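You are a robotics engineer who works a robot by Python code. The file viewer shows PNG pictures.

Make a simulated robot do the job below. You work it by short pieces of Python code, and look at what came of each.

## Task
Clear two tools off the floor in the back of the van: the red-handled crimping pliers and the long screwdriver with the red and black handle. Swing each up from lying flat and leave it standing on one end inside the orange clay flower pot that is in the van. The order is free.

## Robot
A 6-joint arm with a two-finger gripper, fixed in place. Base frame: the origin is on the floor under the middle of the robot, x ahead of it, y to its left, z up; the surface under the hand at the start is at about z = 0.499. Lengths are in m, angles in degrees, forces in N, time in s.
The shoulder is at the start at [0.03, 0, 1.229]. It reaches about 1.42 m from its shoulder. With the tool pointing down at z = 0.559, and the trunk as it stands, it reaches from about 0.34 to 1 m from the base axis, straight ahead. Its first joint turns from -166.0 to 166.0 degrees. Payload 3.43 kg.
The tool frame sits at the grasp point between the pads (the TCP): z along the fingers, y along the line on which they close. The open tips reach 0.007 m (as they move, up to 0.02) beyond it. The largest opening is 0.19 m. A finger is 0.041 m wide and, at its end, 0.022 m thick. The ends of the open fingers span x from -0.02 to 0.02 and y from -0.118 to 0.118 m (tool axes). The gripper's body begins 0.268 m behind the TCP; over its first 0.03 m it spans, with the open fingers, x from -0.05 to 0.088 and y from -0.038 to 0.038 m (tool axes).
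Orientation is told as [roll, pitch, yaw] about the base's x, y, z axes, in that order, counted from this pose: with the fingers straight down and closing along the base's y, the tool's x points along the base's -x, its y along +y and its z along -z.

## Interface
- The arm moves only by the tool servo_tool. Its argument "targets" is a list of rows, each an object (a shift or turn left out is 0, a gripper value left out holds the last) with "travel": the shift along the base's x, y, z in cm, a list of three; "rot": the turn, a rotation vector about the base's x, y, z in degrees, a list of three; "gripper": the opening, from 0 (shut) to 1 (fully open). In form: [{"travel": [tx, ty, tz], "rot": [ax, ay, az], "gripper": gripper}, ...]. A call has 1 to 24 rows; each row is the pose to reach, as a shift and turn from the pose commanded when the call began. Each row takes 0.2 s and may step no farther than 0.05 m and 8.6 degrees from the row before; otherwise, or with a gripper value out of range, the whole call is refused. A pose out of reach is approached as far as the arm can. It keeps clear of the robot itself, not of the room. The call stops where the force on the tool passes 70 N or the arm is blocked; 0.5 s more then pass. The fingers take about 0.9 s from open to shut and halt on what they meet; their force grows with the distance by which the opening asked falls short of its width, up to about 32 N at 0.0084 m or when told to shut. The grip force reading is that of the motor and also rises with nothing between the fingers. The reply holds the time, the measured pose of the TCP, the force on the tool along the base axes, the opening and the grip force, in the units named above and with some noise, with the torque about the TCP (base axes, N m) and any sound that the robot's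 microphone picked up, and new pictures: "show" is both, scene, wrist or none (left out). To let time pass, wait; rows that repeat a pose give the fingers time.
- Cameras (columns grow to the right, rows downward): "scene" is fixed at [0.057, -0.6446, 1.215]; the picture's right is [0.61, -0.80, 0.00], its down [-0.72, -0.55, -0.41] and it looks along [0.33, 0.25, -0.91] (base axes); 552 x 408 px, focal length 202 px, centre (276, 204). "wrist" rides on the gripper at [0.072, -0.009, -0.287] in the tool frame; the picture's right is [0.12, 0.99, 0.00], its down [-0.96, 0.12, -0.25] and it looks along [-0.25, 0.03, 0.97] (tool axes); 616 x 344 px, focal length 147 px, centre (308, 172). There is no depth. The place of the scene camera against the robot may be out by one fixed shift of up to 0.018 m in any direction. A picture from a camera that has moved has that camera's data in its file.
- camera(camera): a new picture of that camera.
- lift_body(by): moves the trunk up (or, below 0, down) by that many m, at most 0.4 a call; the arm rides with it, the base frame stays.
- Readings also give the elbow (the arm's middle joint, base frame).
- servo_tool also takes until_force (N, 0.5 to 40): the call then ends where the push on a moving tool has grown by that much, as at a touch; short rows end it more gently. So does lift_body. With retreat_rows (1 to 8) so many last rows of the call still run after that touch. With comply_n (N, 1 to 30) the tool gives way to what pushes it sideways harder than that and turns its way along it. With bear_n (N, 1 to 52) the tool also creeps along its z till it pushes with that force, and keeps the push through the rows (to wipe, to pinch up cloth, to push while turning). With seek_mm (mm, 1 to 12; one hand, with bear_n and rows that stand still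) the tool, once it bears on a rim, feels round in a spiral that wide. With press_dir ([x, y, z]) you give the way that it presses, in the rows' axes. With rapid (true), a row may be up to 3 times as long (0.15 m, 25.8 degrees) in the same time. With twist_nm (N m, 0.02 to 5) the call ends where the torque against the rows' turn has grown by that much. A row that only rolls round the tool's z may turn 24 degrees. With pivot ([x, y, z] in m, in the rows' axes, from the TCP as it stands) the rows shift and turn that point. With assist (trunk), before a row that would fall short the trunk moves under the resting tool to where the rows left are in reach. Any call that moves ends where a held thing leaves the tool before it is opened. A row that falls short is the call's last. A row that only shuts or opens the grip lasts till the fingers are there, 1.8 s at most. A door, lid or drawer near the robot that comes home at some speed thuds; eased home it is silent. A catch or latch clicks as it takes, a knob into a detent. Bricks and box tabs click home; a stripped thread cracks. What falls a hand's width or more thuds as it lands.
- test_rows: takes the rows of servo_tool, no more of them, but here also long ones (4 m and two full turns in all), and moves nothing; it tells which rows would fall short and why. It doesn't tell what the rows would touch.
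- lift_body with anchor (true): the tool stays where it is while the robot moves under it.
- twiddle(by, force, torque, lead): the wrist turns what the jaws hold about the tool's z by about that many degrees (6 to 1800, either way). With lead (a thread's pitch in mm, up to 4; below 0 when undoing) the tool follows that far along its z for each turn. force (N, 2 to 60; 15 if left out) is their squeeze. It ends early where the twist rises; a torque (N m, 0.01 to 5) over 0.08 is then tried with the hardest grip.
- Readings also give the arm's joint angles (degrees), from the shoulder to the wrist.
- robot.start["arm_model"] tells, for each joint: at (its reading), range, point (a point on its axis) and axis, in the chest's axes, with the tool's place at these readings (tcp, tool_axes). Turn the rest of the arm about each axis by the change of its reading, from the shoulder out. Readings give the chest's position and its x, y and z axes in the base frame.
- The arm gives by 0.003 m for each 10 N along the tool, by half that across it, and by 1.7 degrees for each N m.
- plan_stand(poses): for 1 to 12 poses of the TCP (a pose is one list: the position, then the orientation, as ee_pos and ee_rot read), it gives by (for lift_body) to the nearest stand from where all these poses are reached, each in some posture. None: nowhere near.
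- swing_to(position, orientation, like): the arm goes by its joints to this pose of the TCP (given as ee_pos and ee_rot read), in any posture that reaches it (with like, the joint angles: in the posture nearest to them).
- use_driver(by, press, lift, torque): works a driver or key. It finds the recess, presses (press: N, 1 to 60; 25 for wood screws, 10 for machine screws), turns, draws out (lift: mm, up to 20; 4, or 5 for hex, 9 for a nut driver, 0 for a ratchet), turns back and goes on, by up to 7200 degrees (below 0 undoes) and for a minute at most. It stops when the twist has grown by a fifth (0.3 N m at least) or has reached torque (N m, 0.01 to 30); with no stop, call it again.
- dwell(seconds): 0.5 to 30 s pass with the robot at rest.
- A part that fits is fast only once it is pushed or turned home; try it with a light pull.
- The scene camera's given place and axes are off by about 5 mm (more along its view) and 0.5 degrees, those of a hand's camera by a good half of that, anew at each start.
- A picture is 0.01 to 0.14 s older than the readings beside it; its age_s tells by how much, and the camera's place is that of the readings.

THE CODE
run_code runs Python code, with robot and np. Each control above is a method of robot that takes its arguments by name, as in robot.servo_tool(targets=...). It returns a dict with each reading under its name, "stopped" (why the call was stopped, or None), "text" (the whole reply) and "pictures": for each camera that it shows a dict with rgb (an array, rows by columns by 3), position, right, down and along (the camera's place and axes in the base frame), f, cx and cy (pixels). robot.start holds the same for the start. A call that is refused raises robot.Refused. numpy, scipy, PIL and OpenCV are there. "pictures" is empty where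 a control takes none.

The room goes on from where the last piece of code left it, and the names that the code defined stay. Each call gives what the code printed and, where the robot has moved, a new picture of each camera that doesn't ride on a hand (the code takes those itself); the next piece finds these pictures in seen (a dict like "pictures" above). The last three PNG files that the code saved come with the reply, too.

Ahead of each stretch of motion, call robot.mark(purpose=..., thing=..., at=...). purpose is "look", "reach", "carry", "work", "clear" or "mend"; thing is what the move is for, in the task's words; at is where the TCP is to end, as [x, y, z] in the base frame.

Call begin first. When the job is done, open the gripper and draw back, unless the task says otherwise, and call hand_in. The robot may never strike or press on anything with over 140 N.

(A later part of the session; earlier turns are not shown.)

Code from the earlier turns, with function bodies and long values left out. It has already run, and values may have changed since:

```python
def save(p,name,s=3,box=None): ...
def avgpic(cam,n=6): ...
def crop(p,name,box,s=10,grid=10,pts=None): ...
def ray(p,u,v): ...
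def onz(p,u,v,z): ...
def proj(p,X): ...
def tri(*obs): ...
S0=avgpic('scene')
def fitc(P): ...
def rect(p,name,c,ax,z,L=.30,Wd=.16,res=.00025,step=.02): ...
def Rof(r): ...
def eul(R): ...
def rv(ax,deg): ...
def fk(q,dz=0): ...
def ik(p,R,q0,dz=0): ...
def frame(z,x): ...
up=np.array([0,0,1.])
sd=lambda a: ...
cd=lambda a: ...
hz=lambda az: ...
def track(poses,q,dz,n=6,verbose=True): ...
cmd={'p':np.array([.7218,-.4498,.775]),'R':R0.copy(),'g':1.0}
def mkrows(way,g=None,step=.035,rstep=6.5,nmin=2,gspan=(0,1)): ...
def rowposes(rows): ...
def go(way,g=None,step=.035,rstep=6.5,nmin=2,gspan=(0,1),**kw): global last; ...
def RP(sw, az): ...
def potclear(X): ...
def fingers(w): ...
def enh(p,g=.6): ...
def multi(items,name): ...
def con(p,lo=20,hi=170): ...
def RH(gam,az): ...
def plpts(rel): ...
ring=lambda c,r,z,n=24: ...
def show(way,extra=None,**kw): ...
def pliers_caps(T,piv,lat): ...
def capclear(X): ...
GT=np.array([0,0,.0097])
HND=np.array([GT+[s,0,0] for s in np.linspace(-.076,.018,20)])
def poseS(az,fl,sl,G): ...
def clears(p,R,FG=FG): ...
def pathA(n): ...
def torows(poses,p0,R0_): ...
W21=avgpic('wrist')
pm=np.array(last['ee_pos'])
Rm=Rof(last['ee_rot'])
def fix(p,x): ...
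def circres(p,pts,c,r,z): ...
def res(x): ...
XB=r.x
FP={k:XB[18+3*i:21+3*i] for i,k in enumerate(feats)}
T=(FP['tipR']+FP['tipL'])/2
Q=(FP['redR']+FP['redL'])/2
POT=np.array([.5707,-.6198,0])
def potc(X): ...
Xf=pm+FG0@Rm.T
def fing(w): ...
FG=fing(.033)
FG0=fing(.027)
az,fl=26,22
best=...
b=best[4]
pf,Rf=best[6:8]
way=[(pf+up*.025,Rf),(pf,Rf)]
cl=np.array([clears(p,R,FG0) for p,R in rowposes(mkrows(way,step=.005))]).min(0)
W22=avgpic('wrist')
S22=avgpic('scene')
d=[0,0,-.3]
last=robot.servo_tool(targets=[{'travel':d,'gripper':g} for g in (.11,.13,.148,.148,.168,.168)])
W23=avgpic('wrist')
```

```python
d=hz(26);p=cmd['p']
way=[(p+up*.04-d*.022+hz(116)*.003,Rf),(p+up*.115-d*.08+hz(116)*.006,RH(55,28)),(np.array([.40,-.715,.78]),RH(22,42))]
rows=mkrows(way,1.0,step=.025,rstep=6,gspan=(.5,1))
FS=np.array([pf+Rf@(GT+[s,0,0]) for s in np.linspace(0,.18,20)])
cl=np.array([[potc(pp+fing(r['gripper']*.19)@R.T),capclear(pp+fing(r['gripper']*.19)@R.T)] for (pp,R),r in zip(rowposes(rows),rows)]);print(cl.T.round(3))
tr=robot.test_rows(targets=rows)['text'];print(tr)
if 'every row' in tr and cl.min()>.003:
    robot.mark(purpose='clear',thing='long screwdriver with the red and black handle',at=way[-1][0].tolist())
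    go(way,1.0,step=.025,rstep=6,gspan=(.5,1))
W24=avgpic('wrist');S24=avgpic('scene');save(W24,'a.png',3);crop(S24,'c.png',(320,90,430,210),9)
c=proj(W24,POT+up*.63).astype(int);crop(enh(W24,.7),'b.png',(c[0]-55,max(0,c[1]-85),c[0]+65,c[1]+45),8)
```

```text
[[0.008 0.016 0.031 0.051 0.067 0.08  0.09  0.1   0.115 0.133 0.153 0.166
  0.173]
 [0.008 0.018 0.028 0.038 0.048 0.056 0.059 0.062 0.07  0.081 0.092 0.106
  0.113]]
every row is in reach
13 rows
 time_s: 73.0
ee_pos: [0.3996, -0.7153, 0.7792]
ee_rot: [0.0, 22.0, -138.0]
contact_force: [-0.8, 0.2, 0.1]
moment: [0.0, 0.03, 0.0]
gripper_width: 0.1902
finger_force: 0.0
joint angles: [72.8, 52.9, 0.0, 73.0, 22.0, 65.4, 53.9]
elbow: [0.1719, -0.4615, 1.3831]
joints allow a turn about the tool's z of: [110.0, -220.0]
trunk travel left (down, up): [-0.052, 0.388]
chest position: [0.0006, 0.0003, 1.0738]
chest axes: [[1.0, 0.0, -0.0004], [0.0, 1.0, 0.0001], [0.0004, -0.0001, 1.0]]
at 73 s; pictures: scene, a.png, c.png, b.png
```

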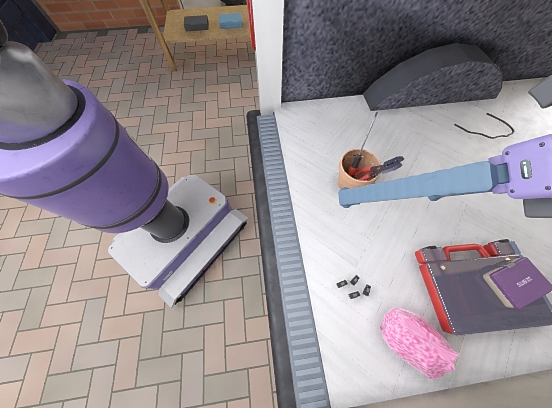

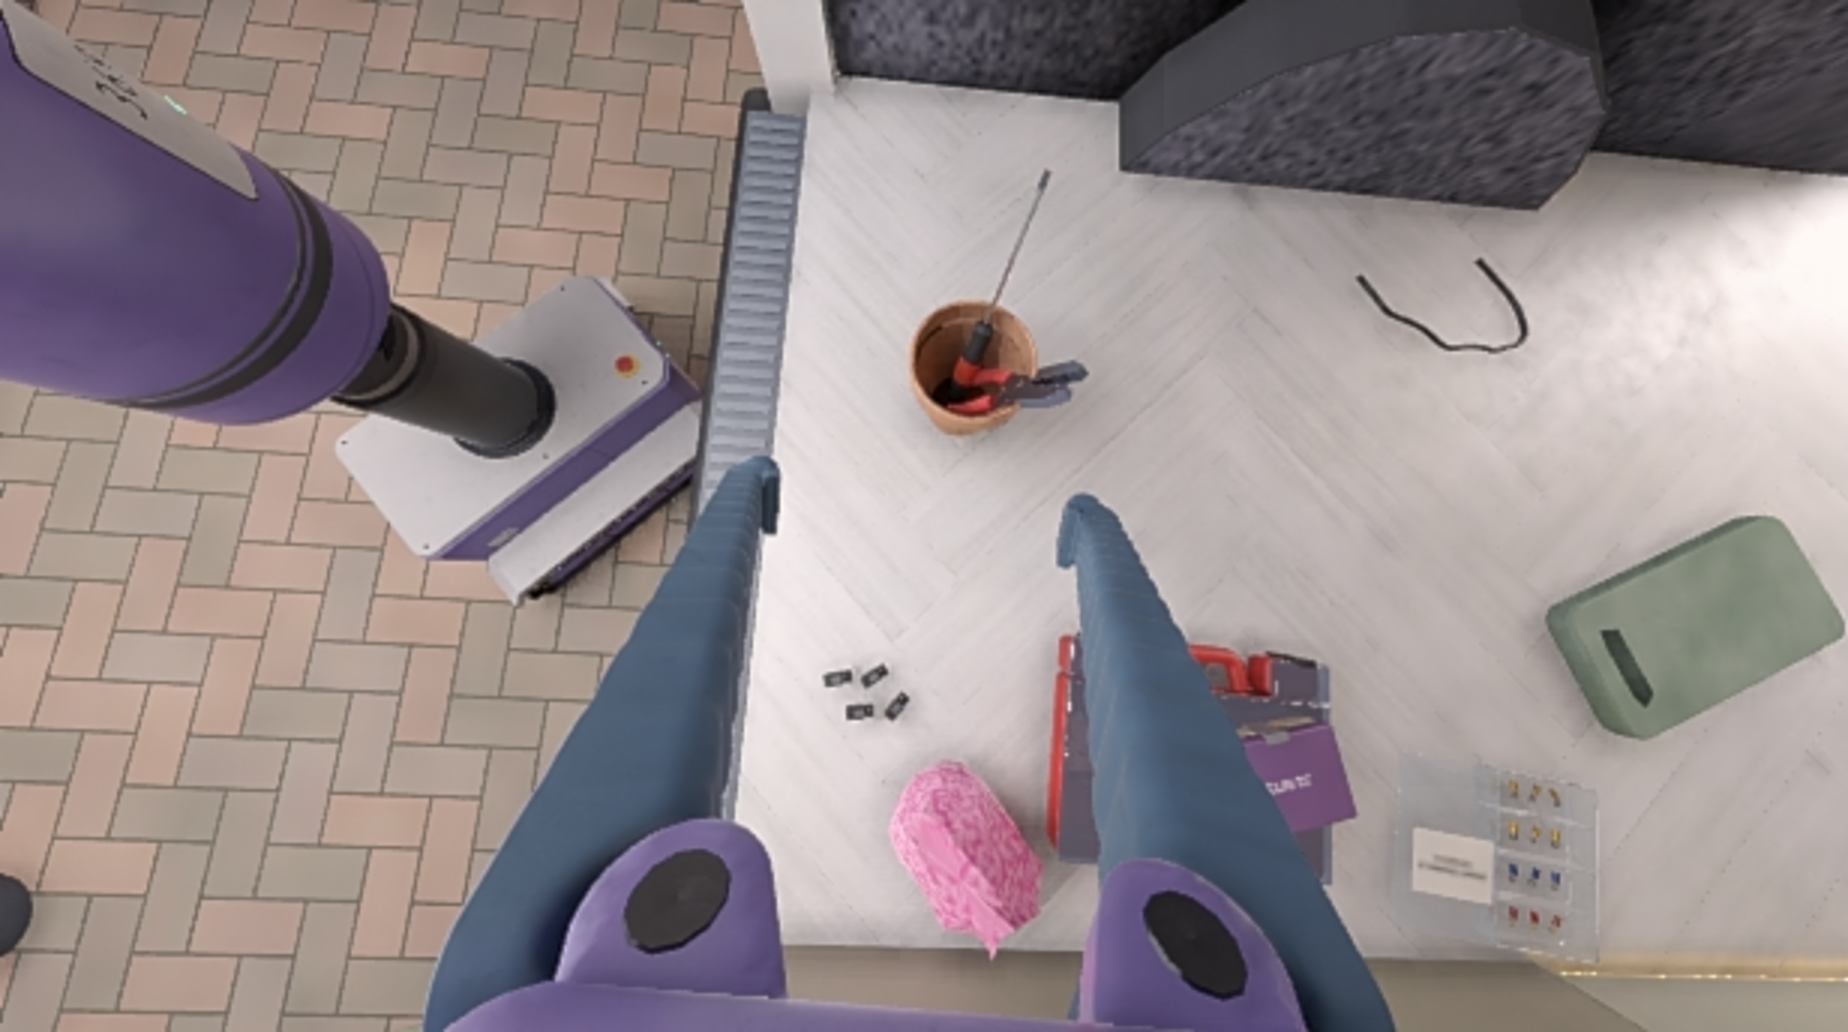

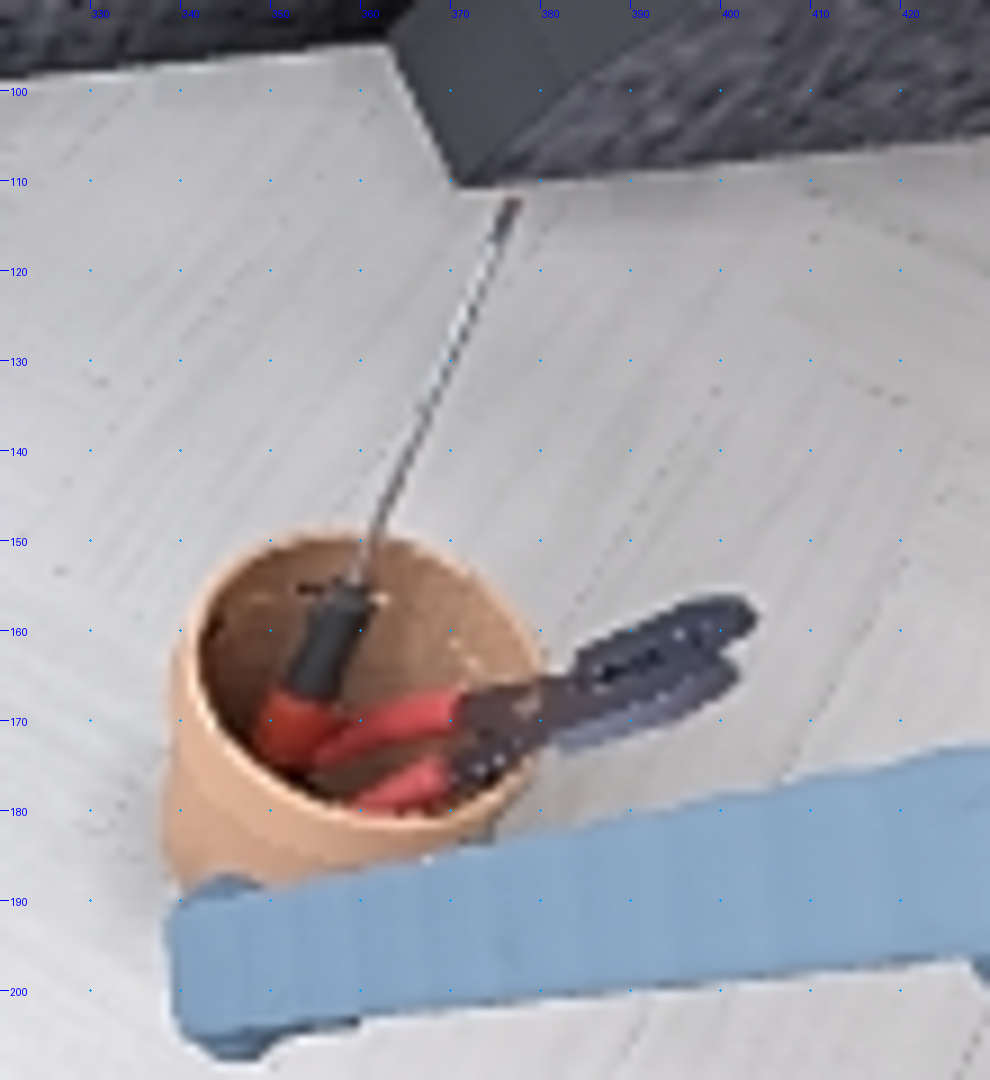

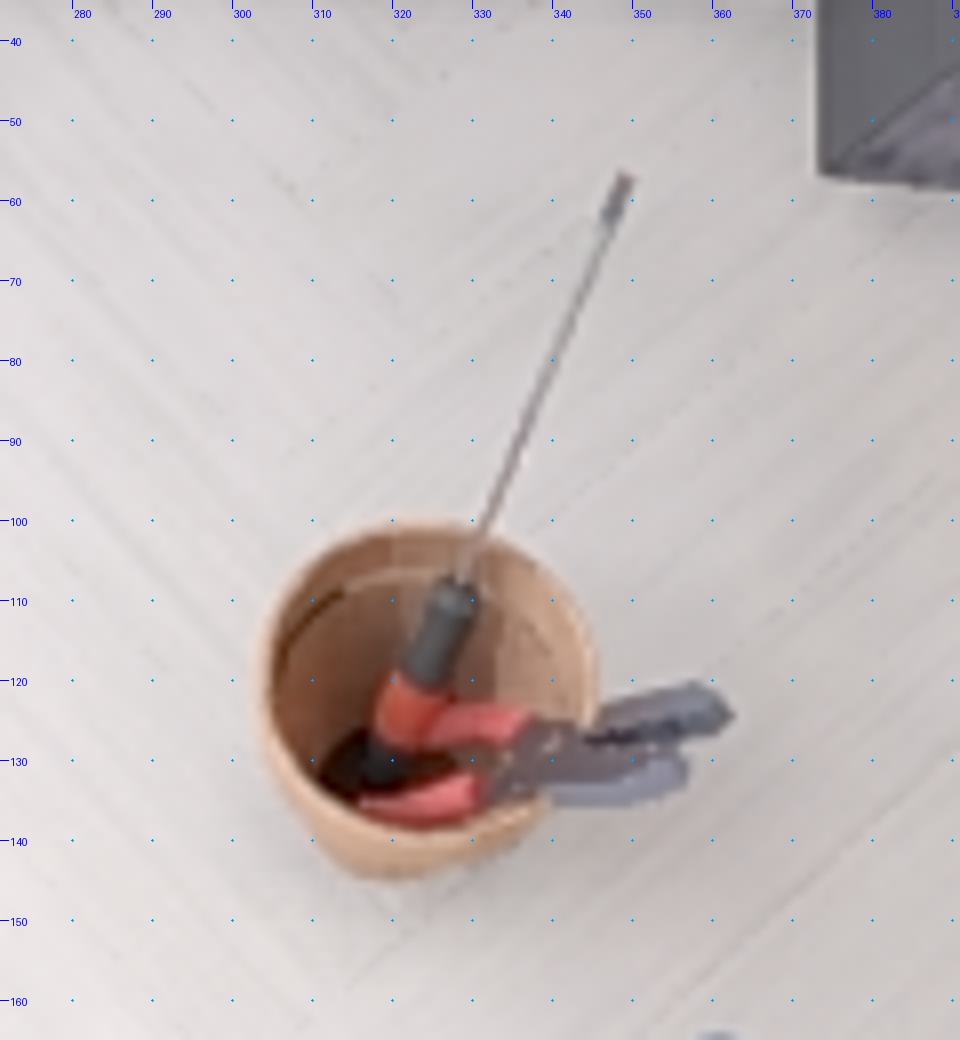

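```python
print(robot.dwell(seconds=3)['text'])
W25=avgpic('wrist');S25=avgpic('scene')
Sx,Wx,Wy=fix(S25,XB),fix(W25,XB),fix(W23,XB)
tp=tri((Sx,377.2,111.8),(Wx,349.2,56.5),(Wy,318.7,93.5));rd=tri((Sx,353.7,168.5),(Wx,323.2,121),(Wy,304,188.7));print(tp,rd)
u=tp[0]-rd[0];L=np.linalg.norm(u);u/=L;print('len',L,'lean',np.degrees(np.arccos(u[2])),'butt',tp[0]-u*.269)
print('pot',fitc(np.array([onz(Wx,*q,.629) for q in [(323,99.8),(311,103.3),(303.5,113),(303.5,124),(309,134),(323,140),(335,102.8),(343.5,111),(345.8,120)]])))
print('plier tips',tri((Sx,404,158.5),(Wx,362.5,124.3),(Wy,378,150.5)),tri((Sx,402,165.3),(Wx,357,131.5),(Wy,380,158.5)))
print('change',np.abs(S25['rgb']-S24['rgb'])[100:190,335:410].max(),np.abs(W25['rgb']-W24['rgb'])[50:150,300:370].max())
multi([(S24,(330,100,415,200),8),(S25,(330,100,415,200),8)],'a.png')
multi([(S0,(300,90,552,400),3),(S25,(300,90,552,400),3)],'b.png')
```

```text
time_s: 76.0
ee_pos: [0.4, -0.7157, 0.779]
ee_rot: [0.0, 22.0, -138.0]
contact_force: [-0.7, -0.3, -0.2]
mean force: [0.08, 0.21, 0.04]
moment: [-0.01, 0.04, -0.02]
gripper_width: 0.1902
finger_force: 0.0
joint angles: [72.8, 53.0, 0.0, 72.9, 22.0, 65.4, 53.9]
elbow: [0.1706, -0.4584, 1.3836]
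trunk travel left (down, up): [-0.052, 0.388]
chest position: [0.0006, 0.0002, 1.0738]
chest axes: [[1.0, 0.0, -0.0004], [0.0, 1.0, 0.0001], [0.0004, -0.0001, 1.0]]
(array([ 0.6729, -0.568 ,  0.7558]), [0.00031049958595136246, 0.0004545556159829593, 0.00021026022722605978]) (array([ 0.5882, -0.6018,  0.5754]), [0.0017873314305741537, 0.00114583852465362, 0.0015890856934457234])
len 0.2020868198385765 lean 26.82142639762728 butt [ 0.5601 -0.613   0.5157]
pot (array([ 0.5709, -0.616 ,  0.0703]), np.float64(0.0007192212524740662))
plier tips (array([ 0.6047, -0.7135,  0.7064]), [0.0010411108667557761, 0.0013341250594537783, 0.002369002004139626]) (array([ 0.5779, -0.7187,  0.7067]), [0.0015473748234419407, 0.0009477388805820337, 0.001969666100146663])
change 16.166666666666686 99.83333333333333
at 76 s; pictures: scene, a.png, t.png, b.png
```

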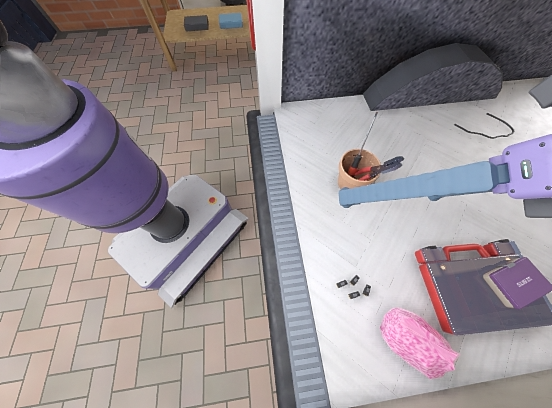

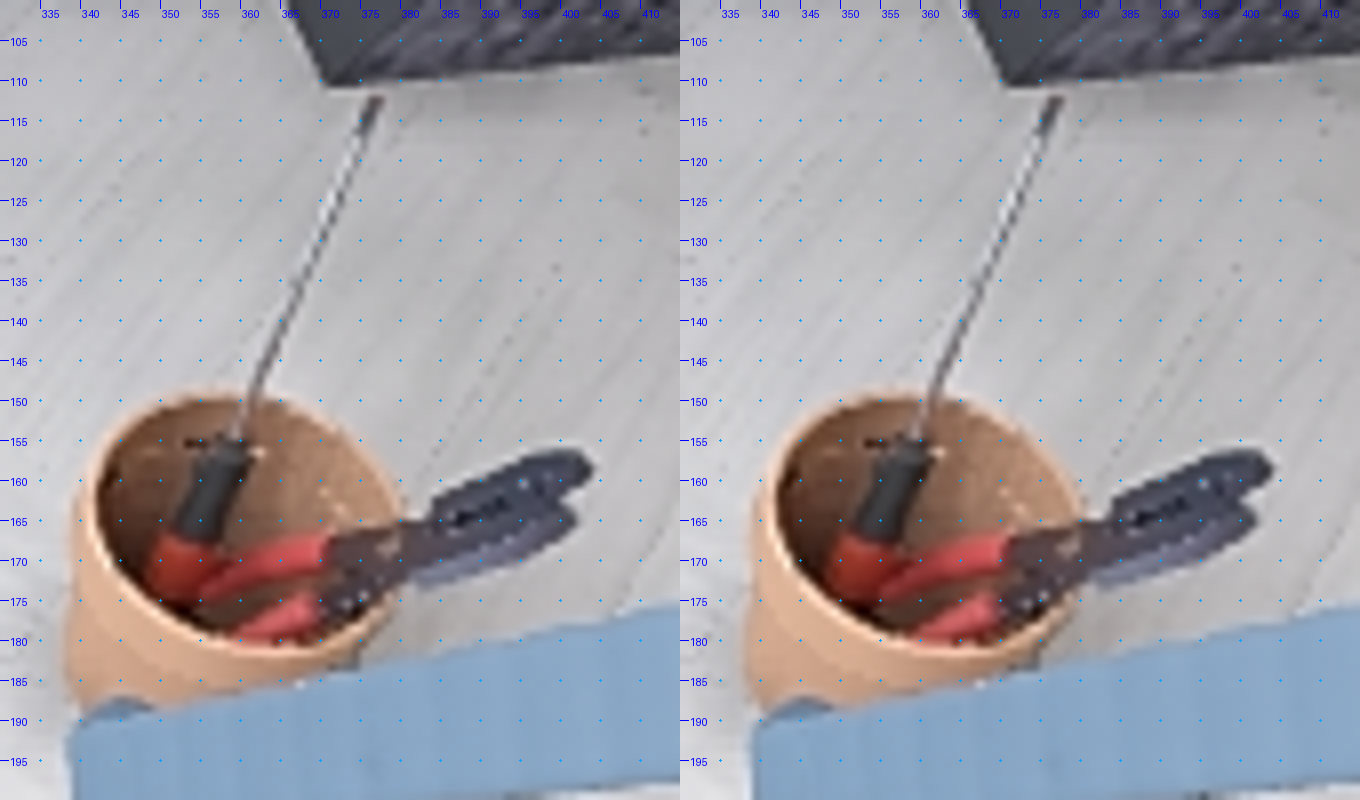

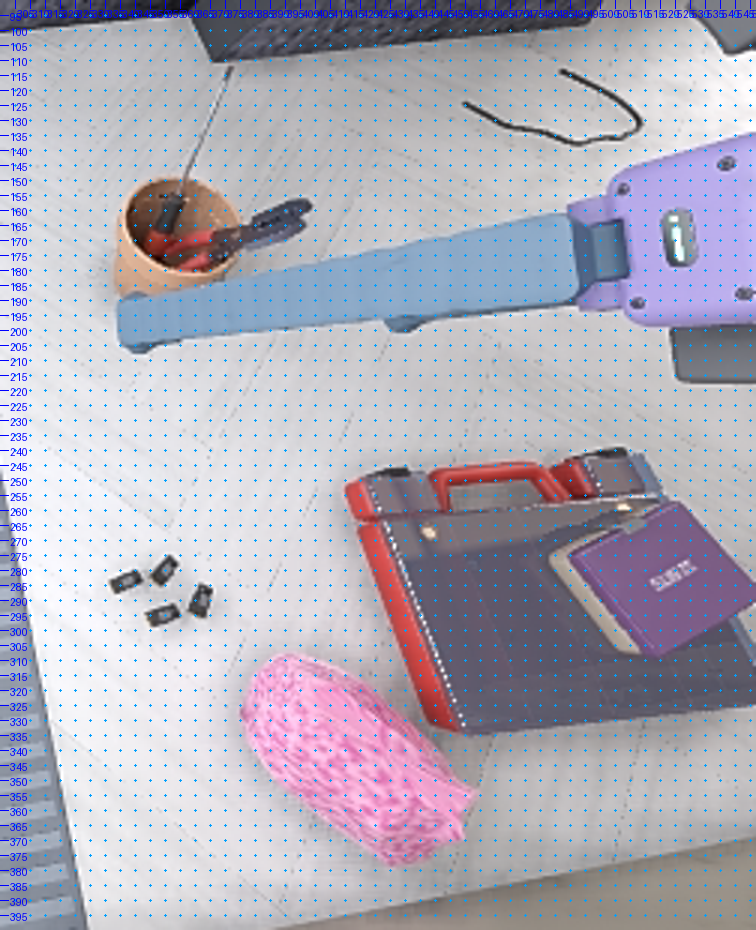

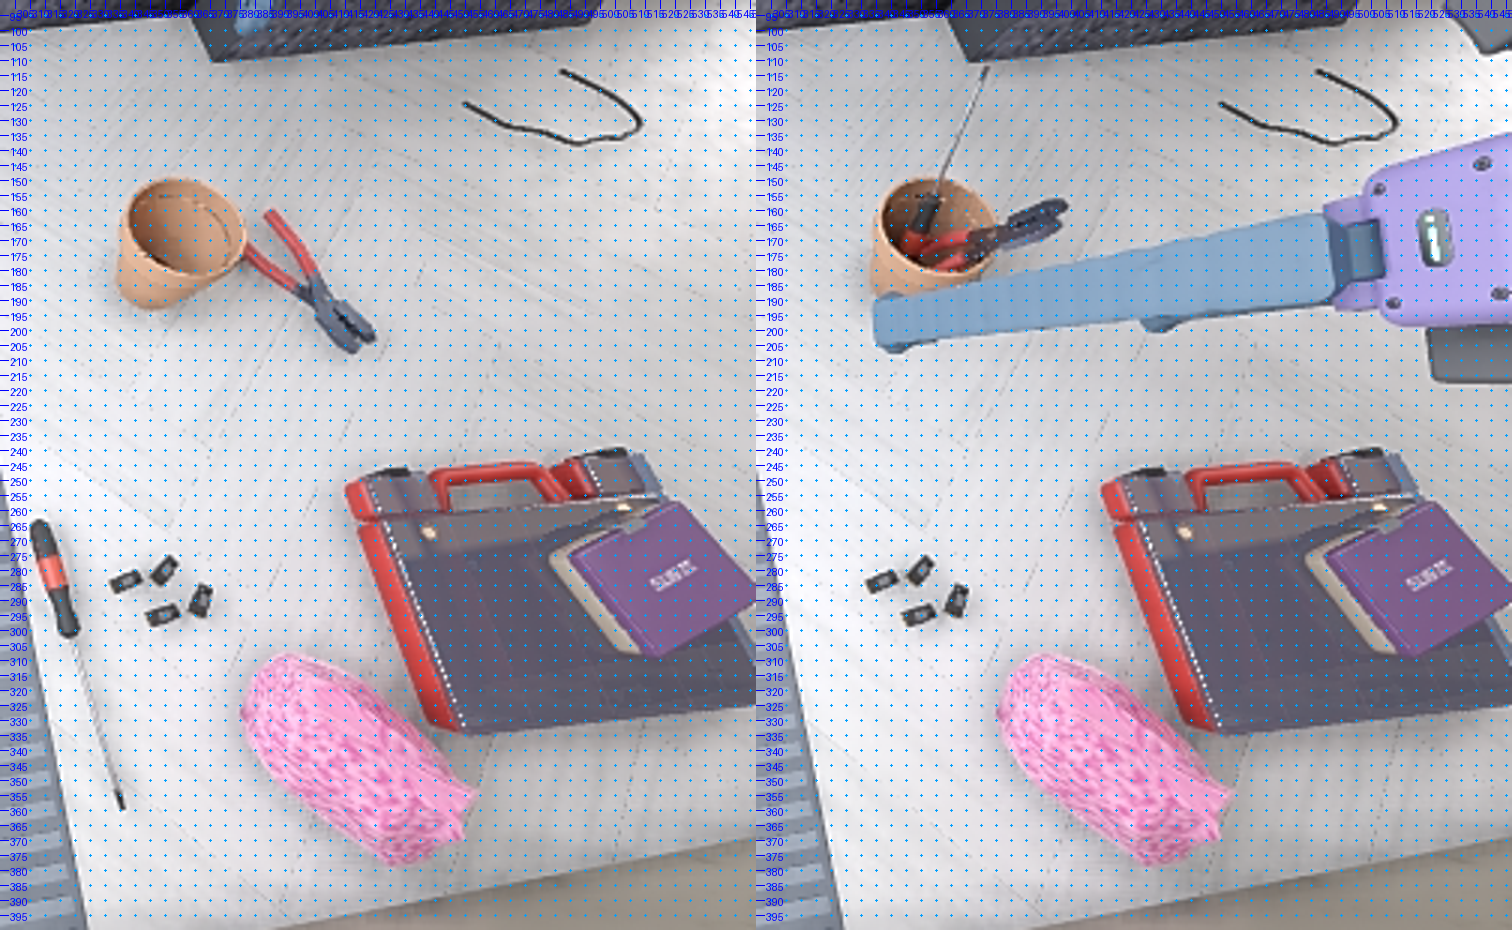

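Request:
hand_in()

```text
Handed in.
```

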